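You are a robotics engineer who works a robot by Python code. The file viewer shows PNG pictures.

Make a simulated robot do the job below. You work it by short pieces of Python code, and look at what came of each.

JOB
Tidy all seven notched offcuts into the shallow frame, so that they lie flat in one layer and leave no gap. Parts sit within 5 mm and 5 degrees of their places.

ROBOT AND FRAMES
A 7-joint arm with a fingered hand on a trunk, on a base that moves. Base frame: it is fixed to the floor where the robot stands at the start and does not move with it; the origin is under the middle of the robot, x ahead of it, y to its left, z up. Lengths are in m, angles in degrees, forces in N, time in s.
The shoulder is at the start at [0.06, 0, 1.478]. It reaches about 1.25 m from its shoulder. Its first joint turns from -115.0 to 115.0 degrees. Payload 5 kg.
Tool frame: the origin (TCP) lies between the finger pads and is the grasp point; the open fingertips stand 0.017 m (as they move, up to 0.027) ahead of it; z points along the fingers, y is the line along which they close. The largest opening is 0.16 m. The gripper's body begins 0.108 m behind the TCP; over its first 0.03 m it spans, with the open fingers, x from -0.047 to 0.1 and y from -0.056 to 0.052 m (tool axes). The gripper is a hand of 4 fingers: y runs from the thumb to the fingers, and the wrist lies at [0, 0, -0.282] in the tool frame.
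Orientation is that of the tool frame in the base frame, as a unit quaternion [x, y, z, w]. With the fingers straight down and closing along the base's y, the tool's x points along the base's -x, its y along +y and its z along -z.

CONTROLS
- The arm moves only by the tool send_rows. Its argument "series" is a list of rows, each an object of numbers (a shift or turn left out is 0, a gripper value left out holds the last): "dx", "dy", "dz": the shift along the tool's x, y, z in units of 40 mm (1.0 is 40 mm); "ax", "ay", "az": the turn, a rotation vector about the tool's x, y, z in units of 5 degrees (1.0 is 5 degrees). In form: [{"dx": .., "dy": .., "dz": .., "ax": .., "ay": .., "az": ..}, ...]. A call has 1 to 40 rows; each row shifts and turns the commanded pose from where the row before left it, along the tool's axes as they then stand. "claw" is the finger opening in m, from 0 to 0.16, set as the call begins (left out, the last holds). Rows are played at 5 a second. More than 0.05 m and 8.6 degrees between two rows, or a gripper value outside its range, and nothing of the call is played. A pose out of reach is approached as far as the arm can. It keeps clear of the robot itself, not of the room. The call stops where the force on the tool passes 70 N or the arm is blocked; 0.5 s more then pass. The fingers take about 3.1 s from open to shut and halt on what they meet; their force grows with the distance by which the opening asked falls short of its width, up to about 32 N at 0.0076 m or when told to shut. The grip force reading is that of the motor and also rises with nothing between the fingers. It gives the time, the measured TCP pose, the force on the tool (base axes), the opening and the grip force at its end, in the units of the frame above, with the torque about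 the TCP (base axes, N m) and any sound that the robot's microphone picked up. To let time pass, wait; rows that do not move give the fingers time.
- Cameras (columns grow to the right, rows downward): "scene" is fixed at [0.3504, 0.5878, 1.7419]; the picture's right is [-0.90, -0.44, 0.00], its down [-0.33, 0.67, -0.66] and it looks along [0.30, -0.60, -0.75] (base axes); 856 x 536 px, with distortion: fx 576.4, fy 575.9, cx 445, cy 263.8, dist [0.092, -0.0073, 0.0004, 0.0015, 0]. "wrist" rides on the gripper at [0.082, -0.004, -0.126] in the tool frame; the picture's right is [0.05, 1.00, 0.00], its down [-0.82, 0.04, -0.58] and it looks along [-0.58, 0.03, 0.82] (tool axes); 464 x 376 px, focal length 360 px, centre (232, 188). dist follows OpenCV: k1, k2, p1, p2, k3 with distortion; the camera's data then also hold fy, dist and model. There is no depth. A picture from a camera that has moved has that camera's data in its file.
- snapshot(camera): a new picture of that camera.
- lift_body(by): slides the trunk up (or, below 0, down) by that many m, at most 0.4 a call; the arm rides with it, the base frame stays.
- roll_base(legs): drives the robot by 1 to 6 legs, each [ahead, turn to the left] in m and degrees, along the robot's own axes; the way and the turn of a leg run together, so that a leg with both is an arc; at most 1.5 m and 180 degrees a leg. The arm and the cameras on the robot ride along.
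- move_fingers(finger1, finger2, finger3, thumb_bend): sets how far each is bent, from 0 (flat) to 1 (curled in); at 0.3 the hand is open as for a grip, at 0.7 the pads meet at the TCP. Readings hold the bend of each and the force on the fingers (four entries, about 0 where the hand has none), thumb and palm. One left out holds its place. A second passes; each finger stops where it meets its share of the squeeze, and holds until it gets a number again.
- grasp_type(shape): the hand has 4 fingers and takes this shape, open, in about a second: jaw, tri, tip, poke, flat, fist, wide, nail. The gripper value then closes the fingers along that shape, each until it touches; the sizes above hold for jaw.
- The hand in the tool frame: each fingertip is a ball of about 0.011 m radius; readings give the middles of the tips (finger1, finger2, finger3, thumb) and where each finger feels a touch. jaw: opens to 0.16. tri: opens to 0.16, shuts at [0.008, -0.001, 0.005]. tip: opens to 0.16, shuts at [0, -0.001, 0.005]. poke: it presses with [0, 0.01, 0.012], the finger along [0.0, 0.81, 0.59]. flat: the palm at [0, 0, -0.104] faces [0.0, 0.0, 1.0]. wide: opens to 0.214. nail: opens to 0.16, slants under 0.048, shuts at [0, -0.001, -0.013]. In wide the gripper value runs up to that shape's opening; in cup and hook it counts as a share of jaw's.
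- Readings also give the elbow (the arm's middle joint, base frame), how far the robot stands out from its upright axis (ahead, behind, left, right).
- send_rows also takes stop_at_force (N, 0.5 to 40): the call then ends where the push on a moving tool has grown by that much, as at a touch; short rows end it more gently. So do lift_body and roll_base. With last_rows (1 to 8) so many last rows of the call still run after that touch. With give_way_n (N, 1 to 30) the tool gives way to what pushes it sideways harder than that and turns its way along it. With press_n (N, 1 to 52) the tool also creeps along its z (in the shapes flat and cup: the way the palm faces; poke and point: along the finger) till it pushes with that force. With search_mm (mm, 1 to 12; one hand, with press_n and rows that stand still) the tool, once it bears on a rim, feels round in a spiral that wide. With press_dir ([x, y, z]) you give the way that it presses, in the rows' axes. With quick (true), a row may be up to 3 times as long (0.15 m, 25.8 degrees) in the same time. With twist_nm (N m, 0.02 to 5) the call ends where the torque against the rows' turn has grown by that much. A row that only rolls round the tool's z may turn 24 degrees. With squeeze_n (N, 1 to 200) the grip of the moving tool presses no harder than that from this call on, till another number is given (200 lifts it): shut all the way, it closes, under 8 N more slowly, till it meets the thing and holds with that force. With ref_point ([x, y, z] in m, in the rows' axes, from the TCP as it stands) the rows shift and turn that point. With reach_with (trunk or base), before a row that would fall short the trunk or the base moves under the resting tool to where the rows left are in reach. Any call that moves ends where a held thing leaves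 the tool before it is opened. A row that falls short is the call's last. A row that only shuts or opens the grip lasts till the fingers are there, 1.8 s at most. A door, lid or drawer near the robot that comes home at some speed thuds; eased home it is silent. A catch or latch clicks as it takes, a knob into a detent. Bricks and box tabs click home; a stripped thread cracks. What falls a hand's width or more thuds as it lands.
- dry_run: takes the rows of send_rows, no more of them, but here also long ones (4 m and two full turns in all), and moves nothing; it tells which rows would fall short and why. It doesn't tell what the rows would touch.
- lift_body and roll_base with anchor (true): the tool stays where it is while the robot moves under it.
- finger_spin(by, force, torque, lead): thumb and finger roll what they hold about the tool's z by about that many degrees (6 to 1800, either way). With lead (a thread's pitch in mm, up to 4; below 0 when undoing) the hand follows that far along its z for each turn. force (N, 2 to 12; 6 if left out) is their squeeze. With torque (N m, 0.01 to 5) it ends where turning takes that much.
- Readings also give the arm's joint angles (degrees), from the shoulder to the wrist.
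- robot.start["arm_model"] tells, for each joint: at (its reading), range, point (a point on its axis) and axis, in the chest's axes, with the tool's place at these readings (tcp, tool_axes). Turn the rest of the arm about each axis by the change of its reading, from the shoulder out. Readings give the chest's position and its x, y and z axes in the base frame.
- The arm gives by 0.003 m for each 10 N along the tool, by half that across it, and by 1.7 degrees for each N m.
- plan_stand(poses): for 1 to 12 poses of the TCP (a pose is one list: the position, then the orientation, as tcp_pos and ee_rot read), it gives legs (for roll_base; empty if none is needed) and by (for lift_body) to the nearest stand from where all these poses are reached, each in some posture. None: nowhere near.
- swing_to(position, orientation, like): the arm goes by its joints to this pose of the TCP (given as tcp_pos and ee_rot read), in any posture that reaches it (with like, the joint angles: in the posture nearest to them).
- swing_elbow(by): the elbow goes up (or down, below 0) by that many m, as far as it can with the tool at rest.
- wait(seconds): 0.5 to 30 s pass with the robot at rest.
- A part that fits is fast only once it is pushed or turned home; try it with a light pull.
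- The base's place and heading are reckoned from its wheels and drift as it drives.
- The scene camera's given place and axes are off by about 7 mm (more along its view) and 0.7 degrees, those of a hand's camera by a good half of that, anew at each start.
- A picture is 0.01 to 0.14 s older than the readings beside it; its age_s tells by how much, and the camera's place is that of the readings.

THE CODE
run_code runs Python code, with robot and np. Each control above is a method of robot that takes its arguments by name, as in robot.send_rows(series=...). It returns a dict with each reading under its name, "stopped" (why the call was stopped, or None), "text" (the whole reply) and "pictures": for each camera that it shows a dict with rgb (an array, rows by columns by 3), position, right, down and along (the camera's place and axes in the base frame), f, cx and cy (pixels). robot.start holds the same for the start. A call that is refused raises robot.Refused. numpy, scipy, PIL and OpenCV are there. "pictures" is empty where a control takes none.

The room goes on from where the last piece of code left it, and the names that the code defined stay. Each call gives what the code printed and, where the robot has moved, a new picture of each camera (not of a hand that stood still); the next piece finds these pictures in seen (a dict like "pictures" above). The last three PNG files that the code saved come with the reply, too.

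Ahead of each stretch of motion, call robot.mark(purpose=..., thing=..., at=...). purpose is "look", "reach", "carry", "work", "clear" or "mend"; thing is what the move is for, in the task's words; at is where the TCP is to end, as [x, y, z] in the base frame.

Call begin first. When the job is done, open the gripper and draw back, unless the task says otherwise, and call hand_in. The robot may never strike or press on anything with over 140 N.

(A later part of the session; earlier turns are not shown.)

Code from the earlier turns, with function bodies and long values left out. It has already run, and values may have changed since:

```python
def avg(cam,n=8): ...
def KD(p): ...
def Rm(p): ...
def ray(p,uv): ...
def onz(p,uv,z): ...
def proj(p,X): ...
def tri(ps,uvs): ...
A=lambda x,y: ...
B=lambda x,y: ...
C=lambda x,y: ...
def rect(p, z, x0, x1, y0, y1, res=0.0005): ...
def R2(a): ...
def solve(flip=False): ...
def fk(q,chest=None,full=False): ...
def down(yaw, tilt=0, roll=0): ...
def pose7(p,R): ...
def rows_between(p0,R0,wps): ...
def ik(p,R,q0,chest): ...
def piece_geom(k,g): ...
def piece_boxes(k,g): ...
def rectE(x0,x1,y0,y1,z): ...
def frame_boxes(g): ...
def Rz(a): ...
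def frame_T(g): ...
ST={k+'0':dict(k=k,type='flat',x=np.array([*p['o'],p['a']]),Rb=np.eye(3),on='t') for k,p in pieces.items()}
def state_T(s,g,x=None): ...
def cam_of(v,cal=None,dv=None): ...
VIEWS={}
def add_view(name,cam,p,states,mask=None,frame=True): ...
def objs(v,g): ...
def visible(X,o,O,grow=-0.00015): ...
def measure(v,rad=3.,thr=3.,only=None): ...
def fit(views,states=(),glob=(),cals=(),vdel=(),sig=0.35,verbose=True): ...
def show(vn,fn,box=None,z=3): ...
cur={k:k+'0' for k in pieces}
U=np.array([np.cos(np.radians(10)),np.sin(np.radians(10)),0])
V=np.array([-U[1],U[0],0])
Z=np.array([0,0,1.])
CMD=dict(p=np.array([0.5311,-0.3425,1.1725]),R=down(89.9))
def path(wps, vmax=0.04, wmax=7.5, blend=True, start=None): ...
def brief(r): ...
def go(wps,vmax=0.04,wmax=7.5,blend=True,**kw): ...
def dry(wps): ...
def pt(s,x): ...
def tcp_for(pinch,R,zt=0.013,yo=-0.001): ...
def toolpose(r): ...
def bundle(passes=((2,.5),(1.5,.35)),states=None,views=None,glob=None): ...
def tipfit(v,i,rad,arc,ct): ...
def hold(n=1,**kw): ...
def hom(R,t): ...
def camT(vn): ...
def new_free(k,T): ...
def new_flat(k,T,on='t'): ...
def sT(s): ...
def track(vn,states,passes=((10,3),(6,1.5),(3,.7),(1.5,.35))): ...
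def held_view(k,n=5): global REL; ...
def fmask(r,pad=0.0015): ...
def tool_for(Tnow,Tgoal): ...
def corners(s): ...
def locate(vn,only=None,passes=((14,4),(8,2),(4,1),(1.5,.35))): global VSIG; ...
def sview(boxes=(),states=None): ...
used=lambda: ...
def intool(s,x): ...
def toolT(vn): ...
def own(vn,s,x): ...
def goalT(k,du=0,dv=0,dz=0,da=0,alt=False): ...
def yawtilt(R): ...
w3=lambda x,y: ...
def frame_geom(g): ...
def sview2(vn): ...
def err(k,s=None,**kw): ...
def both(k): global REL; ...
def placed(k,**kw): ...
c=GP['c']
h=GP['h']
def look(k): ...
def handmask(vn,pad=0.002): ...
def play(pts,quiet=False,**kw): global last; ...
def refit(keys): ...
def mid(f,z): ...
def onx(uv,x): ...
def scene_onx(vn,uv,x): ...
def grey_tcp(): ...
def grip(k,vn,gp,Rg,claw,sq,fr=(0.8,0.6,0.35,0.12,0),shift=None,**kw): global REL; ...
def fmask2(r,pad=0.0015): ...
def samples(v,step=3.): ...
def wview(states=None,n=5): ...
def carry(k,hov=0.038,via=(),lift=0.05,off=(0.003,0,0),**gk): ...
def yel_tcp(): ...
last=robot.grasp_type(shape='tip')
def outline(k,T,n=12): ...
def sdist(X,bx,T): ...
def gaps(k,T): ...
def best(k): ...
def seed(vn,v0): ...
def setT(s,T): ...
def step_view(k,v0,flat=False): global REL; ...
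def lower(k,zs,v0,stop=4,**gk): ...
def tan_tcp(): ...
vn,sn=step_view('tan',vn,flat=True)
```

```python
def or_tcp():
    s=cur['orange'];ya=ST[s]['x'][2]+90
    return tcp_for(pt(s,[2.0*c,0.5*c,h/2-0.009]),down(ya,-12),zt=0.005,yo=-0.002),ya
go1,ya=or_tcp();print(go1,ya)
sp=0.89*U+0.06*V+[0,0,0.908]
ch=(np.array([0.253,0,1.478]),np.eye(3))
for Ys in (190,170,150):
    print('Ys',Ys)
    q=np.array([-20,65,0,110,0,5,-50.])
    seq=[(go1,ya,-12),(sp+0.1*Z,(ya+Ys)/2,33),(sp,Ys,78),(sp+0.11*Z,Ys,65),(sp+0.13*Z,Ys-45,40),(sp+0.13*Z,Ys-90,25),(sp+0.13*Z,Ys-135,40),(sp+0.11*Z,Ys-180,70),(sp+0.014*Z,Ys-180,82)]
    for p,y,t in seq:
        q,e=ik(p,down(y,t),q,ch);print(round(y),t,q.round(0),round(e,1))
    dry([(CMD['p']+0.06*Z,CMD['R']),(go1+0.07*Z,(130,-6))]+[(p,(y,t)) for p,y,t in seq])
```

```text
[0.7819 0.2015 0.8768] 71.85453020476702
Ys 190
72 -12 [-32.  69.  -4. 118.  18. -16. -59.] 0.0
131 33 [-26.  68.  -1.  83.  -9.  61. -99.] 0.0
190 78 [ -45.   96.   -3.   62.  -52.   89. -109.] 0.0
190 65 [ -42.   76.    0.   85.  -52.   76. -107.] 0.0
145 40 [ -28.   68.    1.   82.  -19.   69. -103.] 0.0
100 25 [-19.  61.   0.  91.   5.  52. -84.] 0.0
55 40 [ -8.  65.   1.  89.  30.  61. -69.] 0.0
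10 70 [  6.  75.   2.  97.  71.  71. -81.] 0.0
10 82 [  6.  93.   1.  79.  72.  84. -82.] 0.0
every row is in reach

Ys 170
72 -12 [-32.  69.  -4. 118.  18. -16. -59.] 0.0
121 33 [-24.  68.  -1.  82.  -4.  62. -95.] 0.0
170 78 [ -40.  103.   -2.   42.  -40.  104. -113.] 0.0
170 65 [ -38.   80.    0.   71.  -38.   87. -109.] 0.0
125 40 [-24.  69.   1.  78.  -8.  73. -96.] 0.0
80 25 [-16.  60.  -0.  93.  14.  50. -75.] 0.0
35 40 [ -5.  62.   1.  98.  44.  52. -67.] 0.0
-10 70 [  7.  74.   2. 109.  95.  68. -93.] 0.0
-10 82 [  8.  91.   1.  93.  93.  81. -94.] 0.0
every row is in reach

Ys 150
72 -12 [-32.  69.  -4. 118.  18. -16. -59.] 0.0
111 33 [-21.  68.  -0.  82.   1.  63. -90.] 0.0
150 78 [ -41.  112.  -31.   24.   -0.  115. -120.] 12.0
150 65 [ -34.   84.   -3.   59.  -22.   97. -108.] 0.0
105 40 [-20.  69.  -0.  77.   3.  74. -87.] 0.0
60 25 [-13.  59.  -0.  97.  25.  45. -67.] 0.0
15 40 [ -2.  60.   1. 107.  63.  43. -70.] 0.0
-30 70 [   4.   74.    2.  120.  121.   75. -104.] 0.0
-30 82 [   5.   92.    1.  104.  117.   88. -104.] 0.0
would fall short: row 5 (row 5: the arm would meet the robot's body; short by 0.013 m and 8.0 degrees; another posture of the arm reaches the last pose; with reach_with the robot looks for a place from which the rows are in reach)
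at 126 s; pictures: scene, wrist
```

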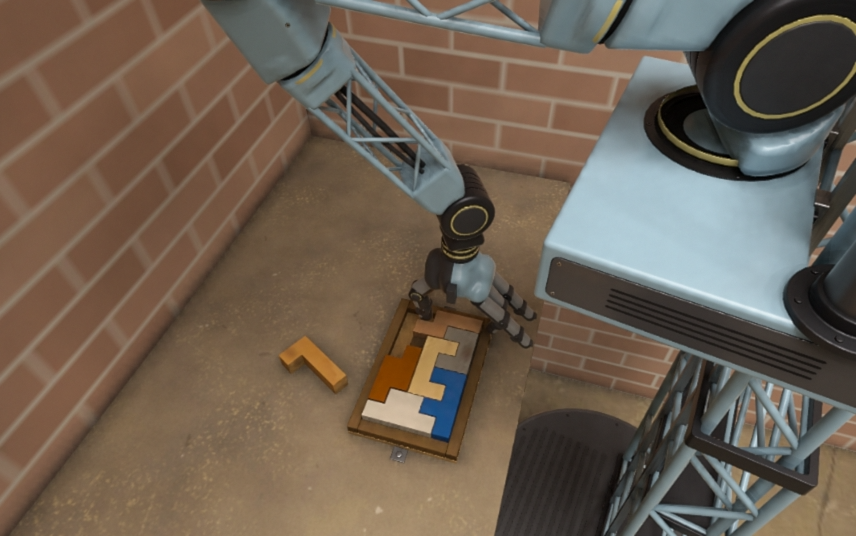

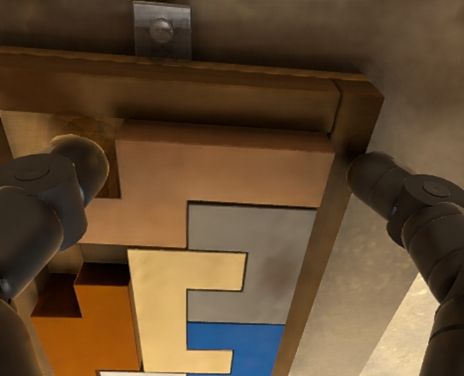

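```python
play([(CMD['p']+d*Z,CMD['R']) for d in (0.008,0.025)],quiet=True)
robot.mark(purpose='reach',thing='orange notched offcut',at=go1.tolist())
wps=[(CMD['p']+0.03*Z+0.01*U,(185,0)),((go1+CMD['p'])/2*[1,1,0]+0.96*Z,(130,-6)),(go1+0.04*Z,(ya,-12))]
r=go(wps,claw=0.048)
vn=look('orange')
```

```text
err mm [-3.  -0.   3.5] deg [ 0.14  0.46 -0.14]
{'stopped': None, 'time': 130.9, 'tcp_pos': [0.7789, 0.2015, 0.9203], 'ft_force': [0.7, -0.5, 0.2], 'ft_torque': [0.0, 0.02, 0.0], 'grip_width': 0.0481, 'grip_force': 0.1, 'joint angles': [-24.1, 64.4, 3.9, 121.3, 39.9, -18.1, -85.4], 'elbow': [0.7404, 0.1966, 1.6604], 'finger forces': [0.0, 0.0, 0.1, 0.0, 0.0, 0.0], 'fingertips': [[0.0291, 0.122, -0.0129], [-0.0008, 0.0344, 0.0053], [-0.0299, 0.1249, -0.0156], [0.0001, -0.0355, 0.0038]], 'chest position': [0.2547, 0.0, 1.4807]}
["joints allow a turn about the tool's z of: [290.0, -230.0]"]
{'W70': (134, 0.19)}
piece moved [ 0.001  -0.      0.1132] dv [ 0.     -0.      0.     -0.013  -0.0002 -0.    ] tool-cmd [-1.8 -0.1  2.2]
at 131 s; pictures: scene, wrist, a.png
```

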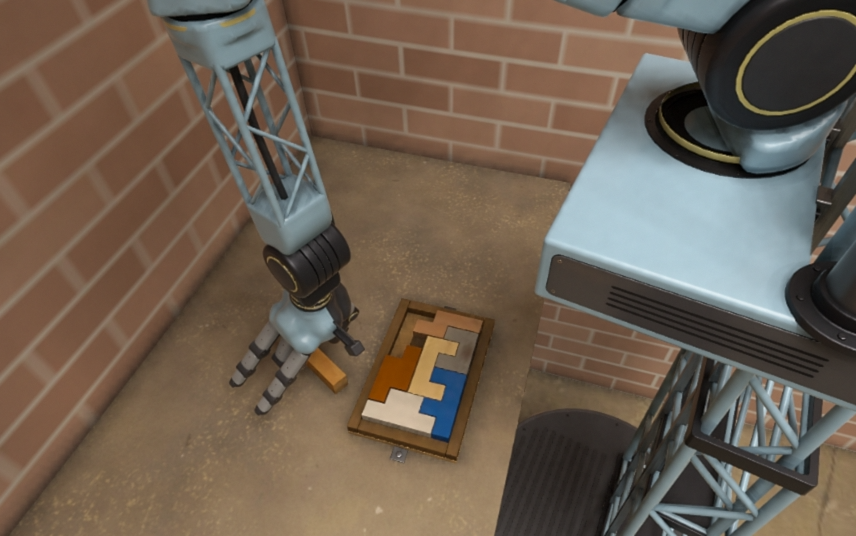

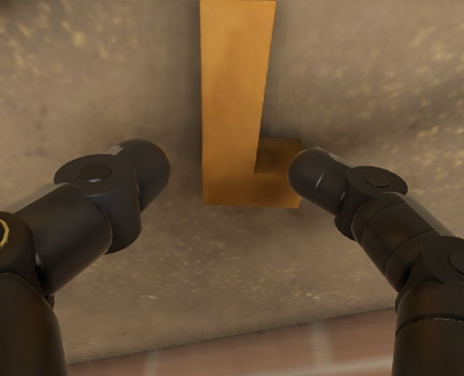

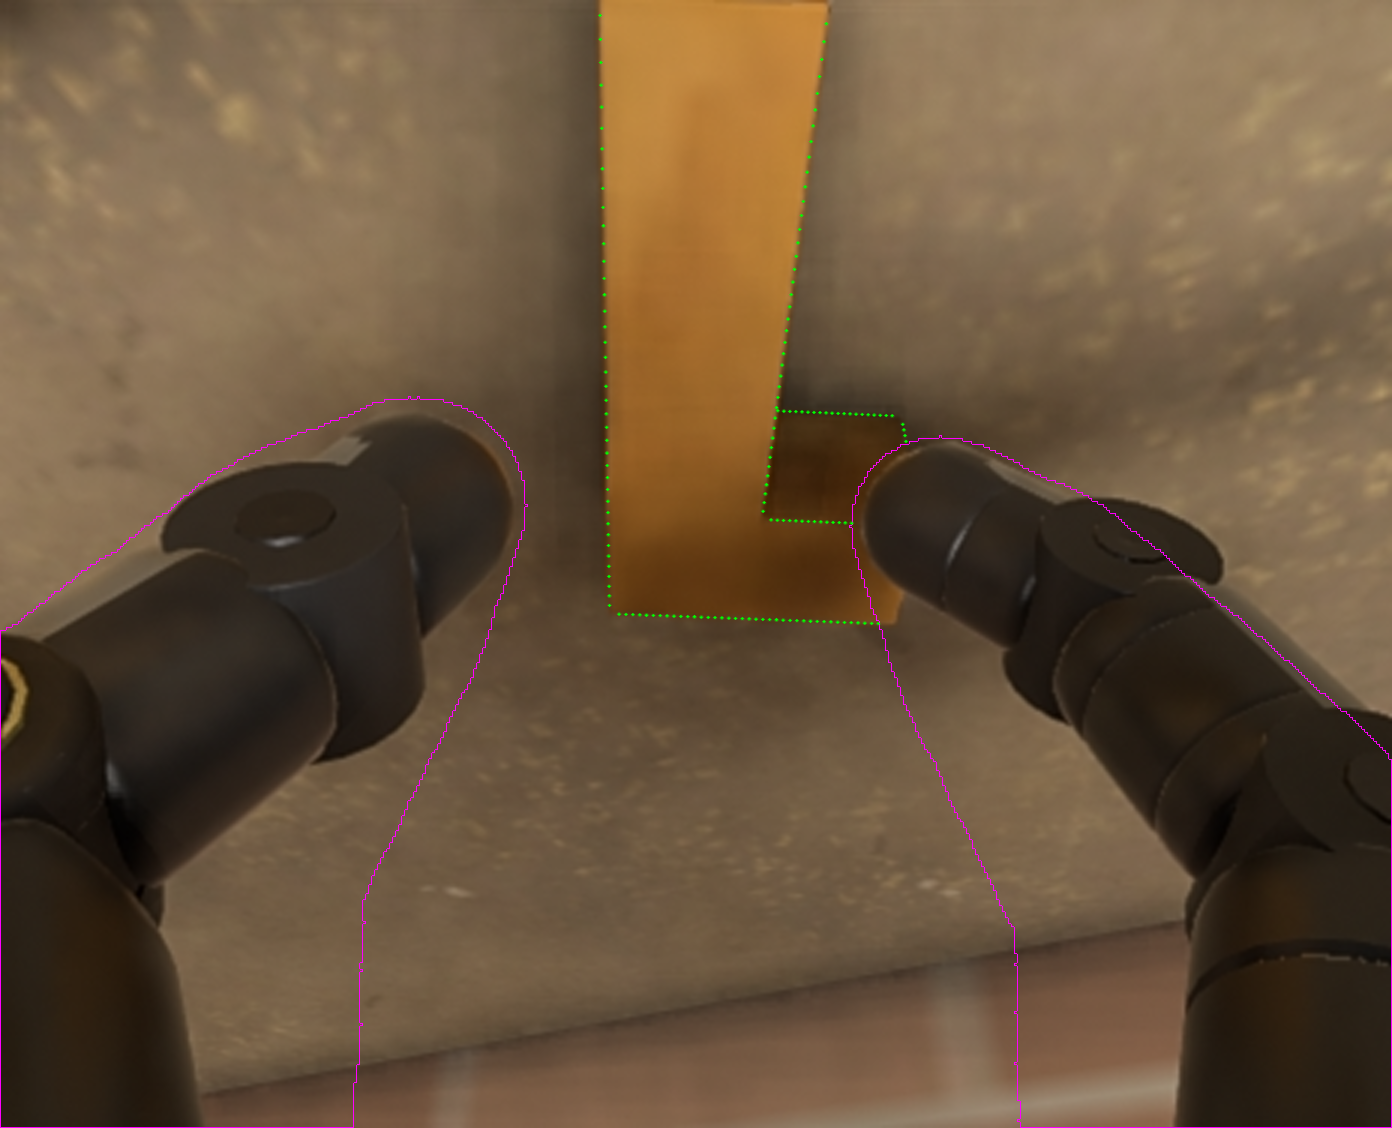

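```python
import inspect
print(CMD, vn, cur['orange'])
print(or_tcp(), sp)
```

```text
{'p': array([0.7819, 0.2015, 0.9168]), 'R': array([[-0.9295,  0.3114,  0.1976],
       [ 0.3046,  0.9503, -0.0648],
       [-0.2079,  0.    , -0.9781]])} W70 orange0
(array([0.7829, 0.2016, 0.8768]), np.float64(71.96774298430778)) [0.8661 0.2136 0.908 ]
at 131 s; pictures: none, as the robot has not moved
```

```python
go1,ya=or_tcp()
robot.mark(purpose='reach',thing='orange notched offcut',at=go1.tolist())
vn=grip('orange',vn,go1,down(ya,-12),0.014,20,fr=(0.75,0.45,0.2,0.05,0))
print(last['text'])
```

```text
err mm [-3.8 -0.1  2.3] deg [ 0.24  0.33 -0.24]
{'stopped': None, 'time': 133.8, 'tcp_pos': [0.7809, 0.2017, 0.8769], 'ft_force': [0.7, 0.2, -0.7], 'ft_torque': [0.01, -0.02, 0.02], 'grip_width': 0.0249, 'grip_force': 20.0, 'joint angles': [-23.3, 69.5, 4.5, 117.7, 38.0, -19.7, -84.3], 'elbow': [0.7558, 0.1931, 1.6174], 'finger forces': [0.1, 17.4, 0.0, 0.1, 17.4, 0.1], 'fingertips': [[0.0303, 0.1028, 0.0014], [0.0, 0.0203, 0.0055], [-0.0303, 0.1049, -0.0009], [-0.0003, -0.0247, 0.003]], 'chest position': [0.2545, 0.0001, 1.4806]}
['mean force: [-0.06, -0.12, -0.08]', 'touch: [-, [0.0008, 0.0137, 0.0062], -, [-0.0003, -0.0155, 0.0027]]', "joints allow a turn about the tool's z of: [250.0, -230.0]"]
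{'W71': (148, 0.21)}
[  0.7236   0.2036 -18.0323] [  0.7239   0.2041 -18.1059] [ 0.     -0.0002  0.0002  0.0518 -0.022  -0.0239]
tips in own frame (mm) [[27.6, 119.0, 4.0], [58.0, 36.5, 5.9], [86.5, 121.1, 18.5], [57.8, -8.5, 8.3]]
time: 133.8
tcp_pos: [0.7809, 0.2017, 0.8769]
ee_rot: [0.158, 0.982, -0.015, 0.1]
ft_force: [0.7, 0.2, -0.7]
mean force: [-0.06, -0.12, -0.08]
ft_torque: [0.01, -0.02, 0.02]
grip_width: 0.0249
grip_force: 20.0
shape: tip
bend: [0.18, 0.65, 0.18, 0.63]
finger forces: [0.1, 17.4, 0.0, 0.1, 17.4, 0.1]
fingertips: [[0.0303, 0.1028, 0.0014], [0.0, 0.0203, 0.0055], [-0.0303, 0.1049, -0.0009], [-0.0003, -0.0247, 0.003]]
touch: [-, [0.0008, 0.0137, 0.0062], -, [-0.0003, -0.0155, 0.0027]]
joint angles: [-23.3, 69.5, 4.5, 117.7, 38.0, -19.7, -84.3]
elbow: [0.7558, 0.1931, 1.6174]
joints allow a turn about the tool's z of: [250.0, -230.0]
trunk travel left (down, up): [-0.834, 0.156]
robot x, y, heading: [0.2524, -0.0005, 0.1]
stands out: [0.605, 0.31, 0.35, 0.35]
chest position: [0.2545, 0.0001, 1.4806]
chest axes: [[1.0, 0.0022, -0.0001], [-0.0022, 1.0, -0.0002], [0.0001, 0.0002, 1.0]]
at 134 s; pictures: scene, wrist, a.png
```

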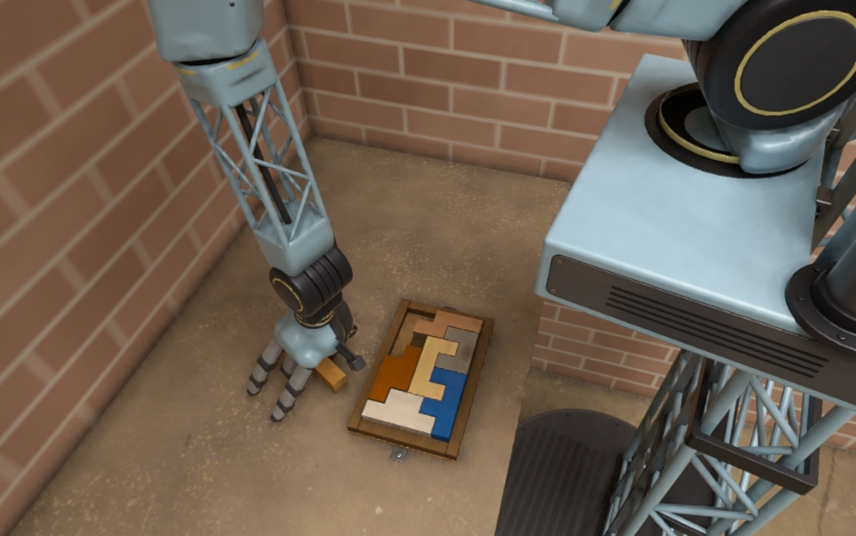

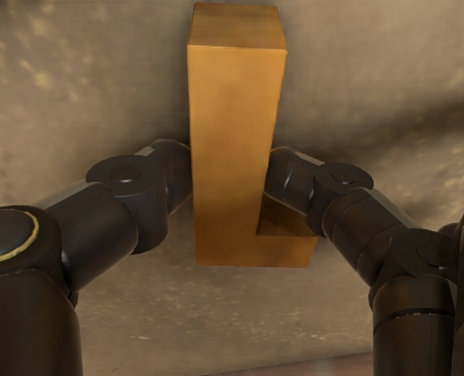

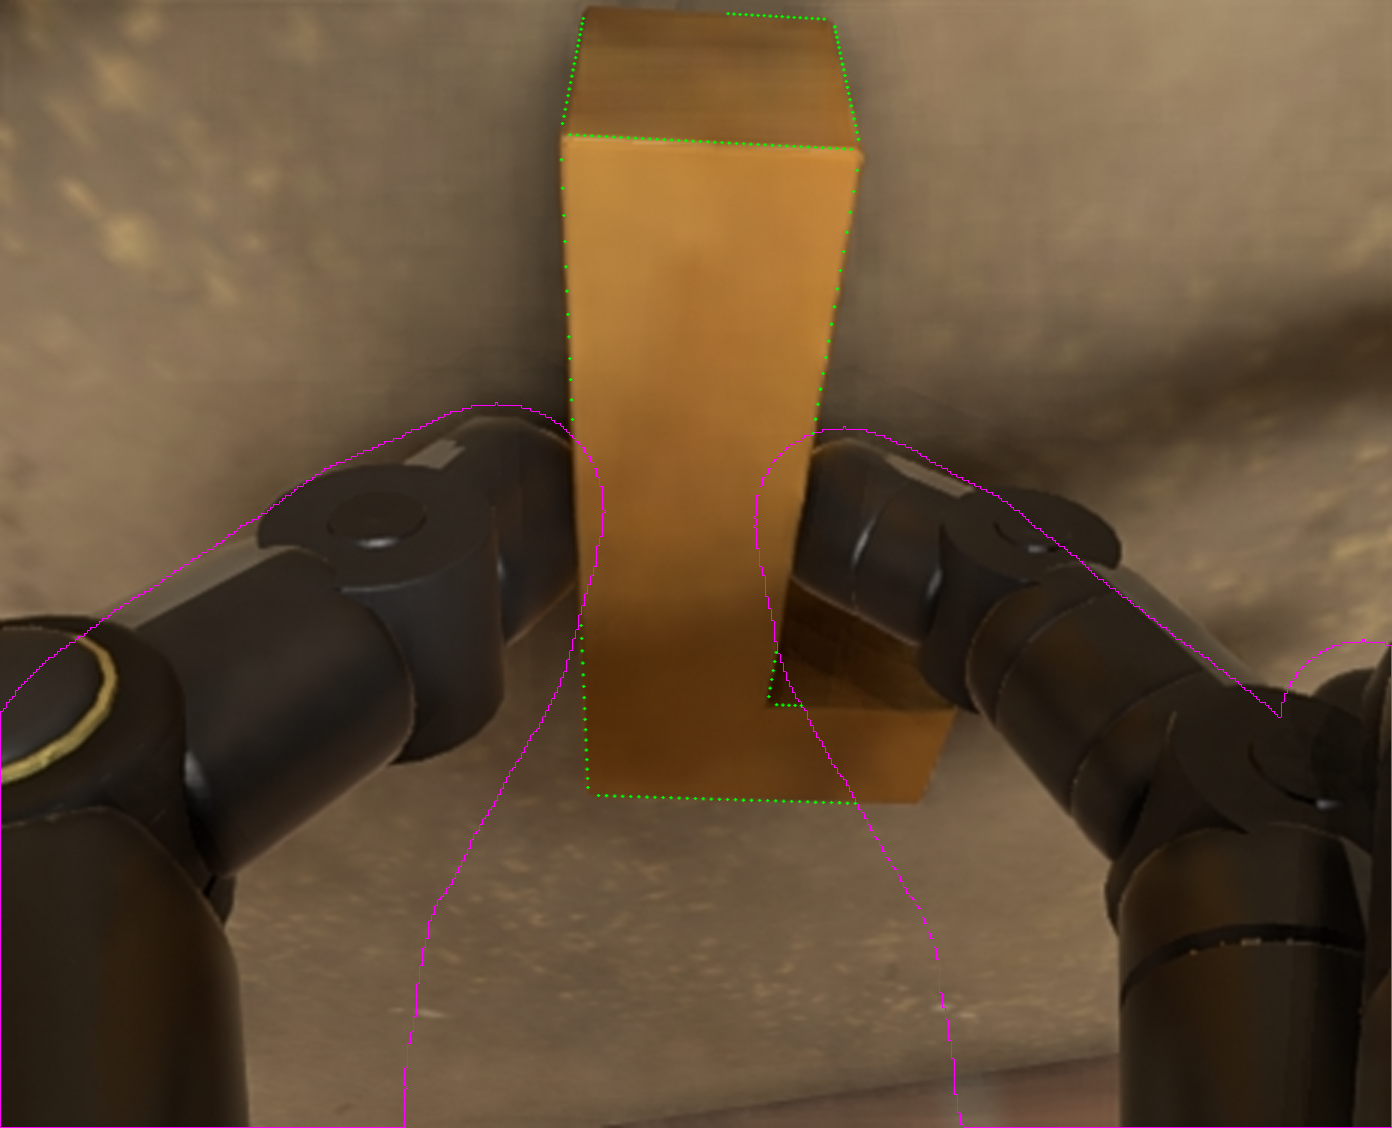

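```python
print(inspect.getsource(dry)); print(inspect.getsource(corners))
T0=hom(CMD['R'],CMD['p']);Prel=np.linalg.inv(T0)@sT(cur['orange'])
cs=np.array(corners(cur['orange']));csl=(np.linalg.inv(T0)@np.c_[cs,np.ones(len(cs))].T).T[:,:3]
Rs=down(190,78)
print((Rs@Prel[:3,:3]).round(3))
wps=[(CMD['p']+0.045*Z+0.008*U,down(80,-8)),(sp+0.1*Z,(131,33)),(sp+0.05*Z,(185,72)),(sp+0.025*Z,Rs)]
pts=path(wps,vmax=0.035,wmax=7.5)
for p,R in pts:
    w=csl@R.T+p;wr=p+R@[0,0,-0.282]
    print(p.round(3),np.round(yawtilt(R),0),'piece minz',round(w[:,2].min()-0.8497,3),'wall',round(1.114-(w@U).max(),3),'wrist uvz',np.round([wr@U,wr@V,wr[2]-0.8497],3))
for k in cur: 
    q=np.array(corners(cur[k]));print(k,(q@U).min().round(3),(q@U).max().round(3),(q@V).min().round(3),(q@V).max().round(3))
dry(wps)
```

```text
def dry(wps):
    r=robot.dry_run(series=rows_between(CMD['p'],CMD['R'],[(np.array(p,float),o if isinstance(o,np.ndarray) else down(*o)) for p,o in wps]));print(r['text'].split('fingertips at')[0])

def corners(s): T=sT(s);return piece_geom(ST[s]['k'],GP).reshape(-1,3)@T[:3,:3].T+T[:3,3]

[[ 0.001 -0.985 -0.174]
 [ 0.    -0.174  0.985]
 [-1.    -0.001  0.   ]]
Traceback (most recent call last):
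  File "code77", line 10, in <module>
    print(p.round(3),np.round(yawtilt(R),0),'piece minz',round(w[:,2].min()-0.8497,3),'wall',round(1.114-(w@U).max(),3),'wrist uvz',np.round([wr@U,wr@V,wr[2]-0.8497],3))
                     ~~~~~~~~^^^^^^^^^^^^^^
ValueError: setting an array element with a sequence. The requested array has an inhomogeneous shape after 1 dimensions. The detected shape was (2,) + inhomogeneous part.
at 134 s; pictures: none, as the robot has not moved
```

```python
print(yawtilt(Rs))
for p,R in pts:
    w=csl@R.T+p;wr=p+R@[0,0,-0.282]
    print(p.round(3),'piece minz',round(w[:,2].min()-0.8497,3),'wall',round(1.114-(w@U).max(),3),'wrist uvz',np.round([wr@U,wr@V,wr[2]-0.8497],3))
for k in cur: 
    q=np.array(corners(cur[k]));print(k,(q@U).min().round(3),(q@U).max().round(3),(q@V).min().round(3),(q@V).max().round(3))
dry(wps)
```

```text
(np.float64(-170.0), array([ 0., 78., -0.]))
[0.788 0.202 0.892] piece minz 0.016 wall 0.234 wrist uvz [0.765 0.084 0.319]
[0.795 0.203 0.918] piece minz 0.038 wall 0.229 wrist uvz [0.787 0.077 0.348]
[0.803 0.205 0.932] piece minz 0.047 wall 0.223 wrist uvz [0.816 0.076 0.364]
[0.811 0.206 0.942] piece minz 0.052 wall 0.218 wrist uvz [0.847 0.078 0.374]
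[0.82  0.207 0.952] piece minz 0.058 wall 0.214 wrist uvz [0.878 0.082 0.382]
[0.828 0.208 0.962] piece minz 0.064 wall 0.207 wrist uvz [0.908 0.088 0.388]
[0.837 0.209 0.973] piece minz 0.071 wall 0.199 wrist uvz [0.936 0.097 0.392]
[0.845 0.211 0.983] piece minz 0.079 wall 0.191 wrist uvz [0.963 0.107 0.395]
[0.854 0.212 0.993] piece minz 0.087 wall 0.185 wrist uvz [0.989 0.119 0.396]
[0.862 0.213 1.002] piece minz 0.095 wall 0.18 wrist uvz [1.011 0.134 0.394]
[0.866 0.214 1.004] piece minz 0.095 wall 0.179 wrist uvz [1.021 0.156 0.385]
[0.866 0.214 0.999] piece minz 0.088 wall 0.182 wrist uvz [1.02  0.184 0.367]
[0.866 0.214 0.994] piece minz 0.08 wall 0.185 wrist uvz [1.015 0.211 0.346]
[0.866 0.214 0.988] piece minz 0.073 wall 0.188 wrist uvz [1.007 0.237 0.324]
[0.866 0.214 0.982] piece minz 0.067 wall 0.192 wrist uvz [0.995 0.26  0.301]
[0.866 0.214 0.976] piece minz 0.062 wall 0.195 wrist uvz [0.98  0.281 0.277]
[0.866 0.214 0.971] piece minz 0.057 wall 0.199 wrist uvz [0.962 0.299 0.252]
[0.866 0.214 0.965] piece minz 0.053 wall 0.202 wrist uvz [0.942 0.314 0.227]
[0.866 0.214 0.957] piece minz 0.048 wall 0.206 wrist uvz [0.92  0.325 0.199]
[0.866 0.214 0.94 ] piece minz 0.033 wall 0.208 wrist uvz [0.897 0.334 0.157]
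[0.866 0.214 0.933] piece minz 0.027 wall 0.208 wrist uvz [0.89  0.336 0.142]
blue 0.549 0.607 0.023 0.138
brown 0.638 0.695 -0.006 0.11
grey 0.55 0.608 -0.064 0.022
white 0.579 0.693 0.081 0.138
tan 0.551 0.665 -0.093 -0.036
yellow 0.578 0.636 -0.035 0.08
orange 0.749 0.877 0.022 0.1
every row is in reach
at 134 s; pictures: scene, wrist
```

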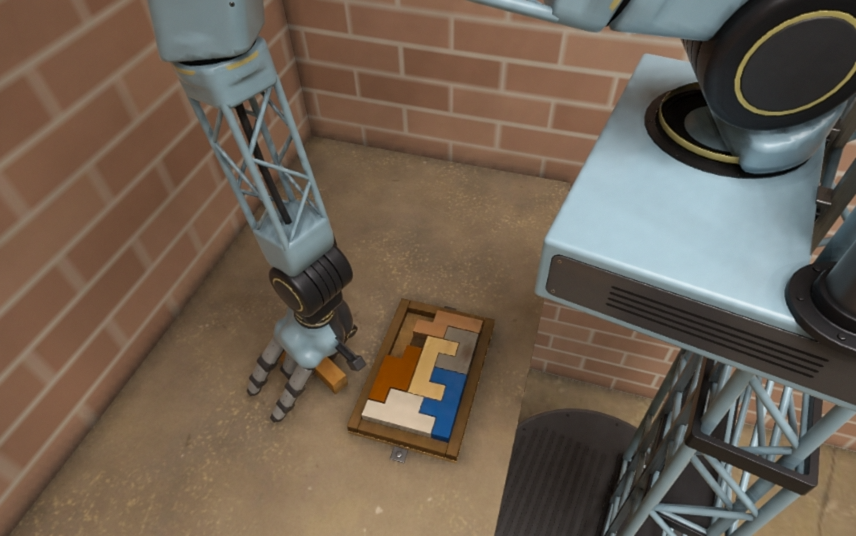

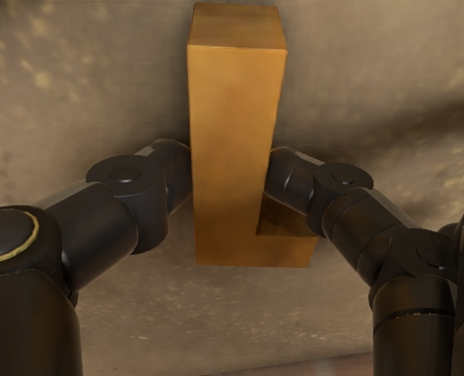

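```python
wps=[(CMD['p']+0.045*Z+0.004*U,down(80,-8)),(sp+0.08*Z-0.035*U,(131,33)),(sp+0.045*Z-0.004*U,(185,72)),(sp+0.018*Z,Rs)]
pts=path(wps,vmax=0.035,wmax=7.5)
print(min((csl@R.T+p)[:,2].min()-0.8497 for p,R in pts[1:]),max((p+R@[0,0,-0.282])@U for p,R in pts))
robot.mark(purpose='carry',thing='orange notched offcut',at=sp.tolist())
r=play(pts+[pts[-1]])
vn=held_view('orange');show(vn,'a.png')
q=np.array(corners(cur['orange']));print('minz',q[:,2].min()-0.8497, sT(cur['orange']).round(4))
```

```text
0.019551503222921762 0.9908596486030042
err mm [-2.5 -0.5  0.7] deg [0.08 0.31 0.3 ]
{'stopped': None, 'time': 138.7, 'tcp_pos': [0.8636, 0.2131, 0.9267], 'ft_force': [0.2, 0.1, -1.0], 'ft_torque': [0.01, 0.01, 0.01], 'grip_width': 0.0244, 'grip_force': 19.9, 'joint angles': [-60.4, 97.8, -26.3, 65.5, -25.5, 78.0, -121.2], 'elbow': [0.5717, 0.4149, 1.3746], 'finger forces': [0.0, 17.6, 0.0, 0.1, 17.5, 0.0], 'fingertips': [[0.0299, 0.1035, 0.0019], [0.0, 0.0203, 0.0055], [-0.0296, 0.0986, 0.0035], [-0.0003, -0.0247, 0.003]], 'chest position': [0.2544, 0.0002, 1.4811]}
['touch: [-, [-0.0004, 0.0142, 0.0068], -, [-0.0003, -0.014, 0.0029]]', "joints allow a turn about the tool's z of: [0.0, -60.0]"]
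{'W72': (224, 0.26)}
orange2 slip in piece axes deg [-1.    0.97 -0.21] mm [-0.2 -0.1  0.6] sd [0.0004 0.0006 0.0004 0.1153 0.1144 0.2635] dv [ 0.0007  0.0001 -0.0002  0.0168 -0.056   0.0042]
minz 0.01881088941596598 [[-0.0019 -0.9801 -0.1983  0.8798]
 [-0.0083 -0.1983  0.9801  0.2049]
 [-1.      0.0035 -0.0077  0.9839]
 [ 0.      0.      0.      1.    ]]
at 139 s; pictures: scene, wrist, a.png
```

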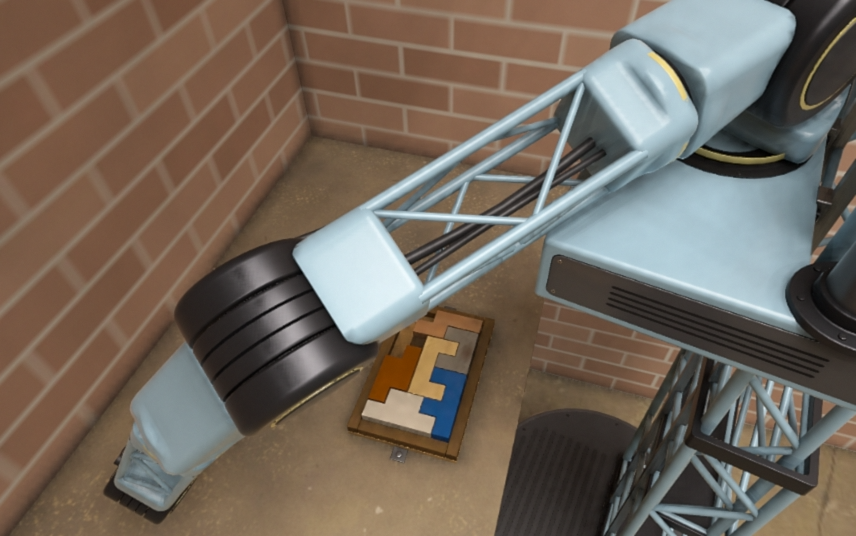

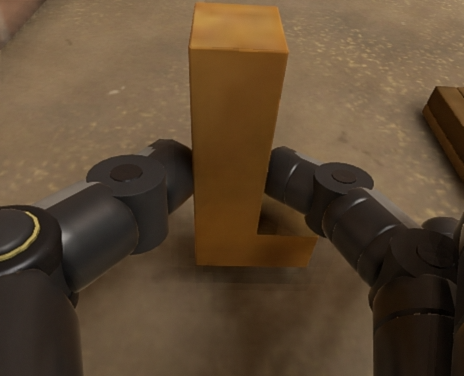

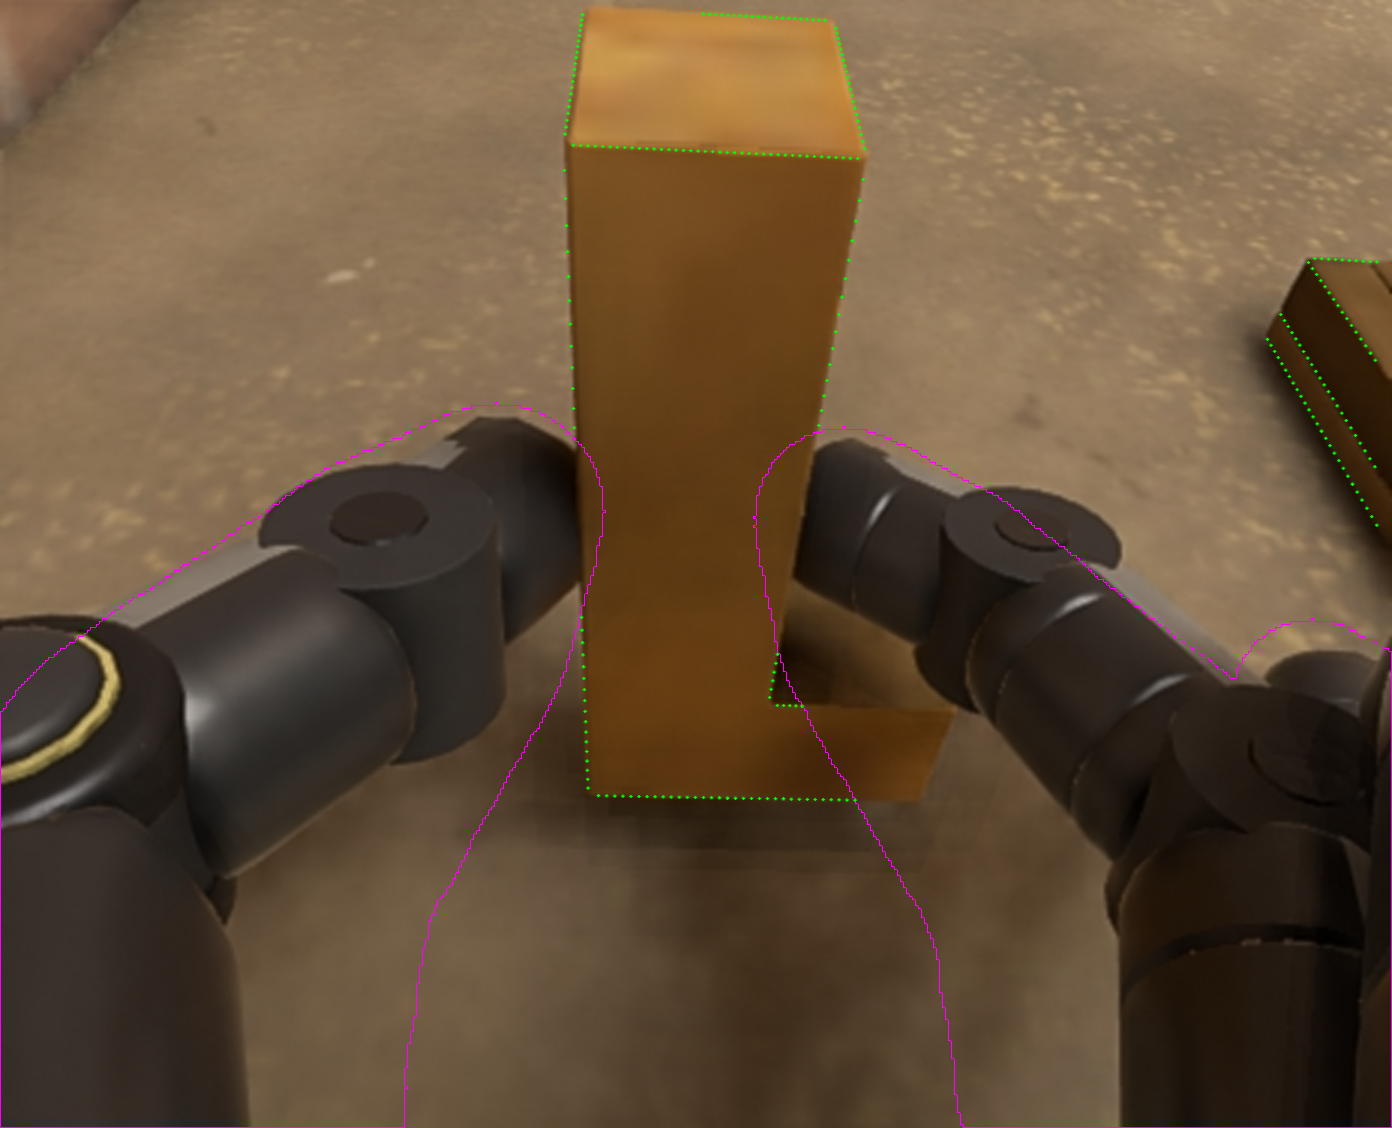

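```python
k='orange';T=sT(cur[k]);nm=new_flat(k,T);p,R=tool_for(T,sT(nm));print(p-CMD['p'],yawtilt(R))
q=np.array(corners(nm));print(q[:,2].min()-0.8497)
r=play([(p+z*Z,R) for z in [0.011,0.005,0.0015,-0.001,-0.001]],stop_at_force=3)
vn=held_view('orange');show(vn,'a.png')
q=np.array(corners(cur['orange']));print('minz',q[:,2].min()-0.8497, sT(cur['orange']).round(4));print(r['text'])
```

```text
[-0.     -0.0001 -0.0188] (np.float64(-170.0), array([ 0.2, 77.6,  0.1]))
4.430190695214886e-05
err mm [-3.   0.6  2.2] deg [0.25 0.32 0.12]
{'stopped': None, 'time': 140.0, 'tcp_pos': [0.863, 0.2142, 0.9084], 'ft_force': [-0.5, 0.0, 0.1], 'ft_torque': [-0.04, 0.01, 0.02], 'grip_width': 0.0244, 'grip_force': 19.9, 'joint angles': [-58.2, 98.7, -23.1, 63.3, -28.7, 79.1, -119.0], 'elbow': [0.5829, 0.4041, 1.3656], 'finger forces': [0.0, 17.4, 0.1, 0.0, 17.7, 0.0], 'fingertips': [[0.0299, 0.1035, 0.0019], [0.0, 0.0203, 0.0055], [-0.0296, 0.0986, 0.0035], [-0.0003, -0.0247, 0.003]], 'chest position': [0.253, -0.0004, 1.4786]}
['touch: [-, [0.0003, 0.0143, 0.0056], -, [-0.0005, -0.0127, 0.0026]]', "joints allow a turn about the tool's z of: [0.0, -60.0]"]
{'W73': (185, 0.24)}
orange4 slip in piece axes deg [-0.24  0.45  0.06] mm [-0.2 -0.1 -0. ] sd [0.0004 0.0007 0.0004 0.1155 0.1154 0.2833] dv [ 0.0001  0.0005  0.0001  0.0359 -0.0026 -0.0173]
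minz -0.0005600903115459133 [[ 0.0021 -0.9794 -0.2021  0.8796]
 [-0.006  -0.2021  0.9793  0.2053]
 [-1.     -0.0009 -0.0063  0.9645]
 [ 0.      0.      0.      1.    ]]
time: 140.0
tcp_pos: [0.863, 0.2142, 0.9084]
ee_rot: [0.599, -0.501, 0.478, 0.401]
ft_force: [-0.5, 0.0, 0.1]
ft_torque: [-0.04, 0.01, 0.02]
grip_width: 0.0244
grip_force: 19.9
shape: tip
bend: [0.18, 0.65, 0.23, 0.63]
finger forces: [0.0, 17.4, 0.1, 0.0, 17.7, 0.0]
fingertips: [[0.0299, 0.1035, 0.0019], [0.0, 0.0203, 0.0055], [-0.0296, 0.0986, 0.0035], [-0.0003, -0.0247, 0.003]]
touch: [-, [0.0003, 0.0143, 0.0056], -, [-0.0005, -0.0127, 0.0026]]
joint angles: [-58.2, 98.7, -23.1, 63.3, -28.7, 79.1, -119.0]
elbow: [0.5829, 0.4041, 1.3656]
joints allow a turn about the tool's z of: [0.0, -60.0]
trunk travel left (down, up): [-0.834, 0.156]
robot x, y, heading: [0.2523, -0.0005, 0.1]
stands out: [0.682, 0.31, 0.534, 0.35]
chest position: [0.253, -0.0004, 1.4786]
chest axes: [[1.0, 0.0022, 0.0], [-0.0022, 1.0, -0.0004], [0.0, 0.0004, 1.0]]
at 140 s; pictures: scene, wrist, a.png
```

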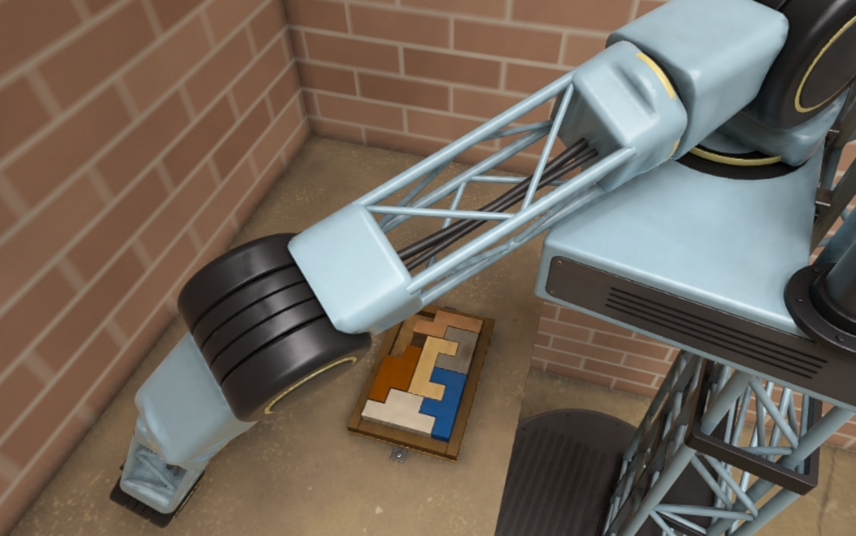

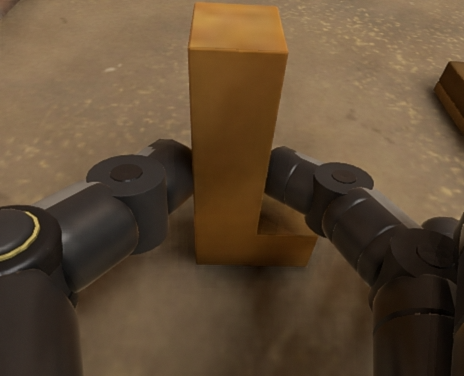

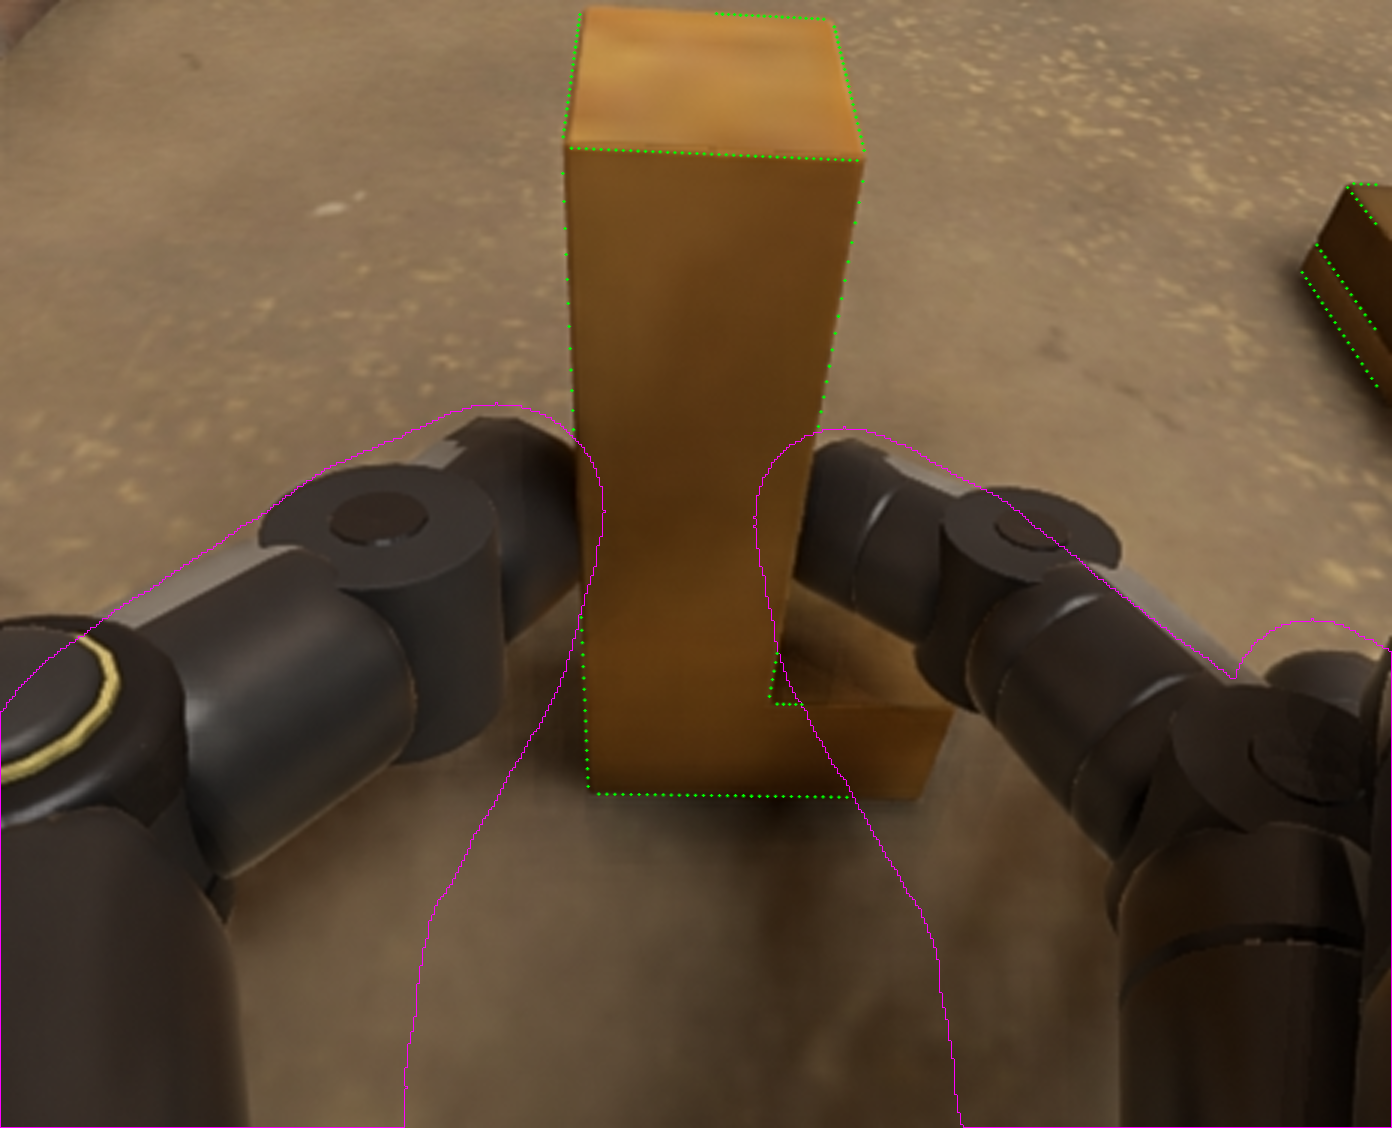

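```python
robot.mark(purpose='clear',thing='orange notched offcut',at=(CMD['p']+0.04*V+0.03*Z).tolist())
r=hold(1,claw=0.056)
nm=new_flat('orange',sT(cur['orange']));x0=ST[nm]['x'].copy();vn=wview();track(vn,[nm]);print(x0,ST[nm]['x'],VIEWS[vn]['d']);show(vn,'a.png')
print(sT(nm).round(4))
print([(own(vn,nm,t)*1000).round(1).tolist() for t in r['fingertips']])
```

```text
err mm [-3.1  0.5  2.3] deg [0.25 0.32 0.12]
{'stopped': None, 'time': 141.9, 'tcp_pos': [0.8629, 0.2141, 0.9085], 'ft_force': [-0.2, -0.1, -0.5], 'ft_torque': [-0.03, 0.02, -0.02], 'grip_width': 0.0564, 'grip_force': 0.0, 'joint angles': [-58.2, 98.6, -23.1, 63.4, -28.7, 79.0, -119.0], 'elbow': [0.585, 0.4079, 1.3644], 'finger forces': [0.1, 0.1, 0.0, 0.1, 0.1, 0.1], 'fingertips': [[0.0311, 0.1242, -0.0139], [-0.0004, 0.0374, 0.0058], [-0.0297, 0.1236, -0.0155], [-0.0004, -0.0412, 0.0043]], 'chest position': [0.2531, -0.0005, 1.4786]}
['mean force: [-0.01, 0.0, -0.09]', "joints allow a turn about the tool's z of: [0.0, -60.0]"]
{'W74': (259, 0.27)}
[   0.8798    0.2049 -168.3385] [   0.8799    0.2042 -168.9064] [-0.0003 -0.0002 -0.0006  0.1416  0.0135  0.0115]
[[ 0.     -0.9813 -0.1924  0.8799]
 [ 0.     -0.1924  0.9813  0.2042]
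 [-1.      0.      0.      0.965 ]
 [ 0.      0.      0.      1.    ]]
[[23.0, 140.0, 19.3], [58.2, 53.4, 5.9], [82.0, 139.2, 34.3], [58.0, -25.2, 6.3]]
at 142 s; pictures: scene, wrist, a.png
```

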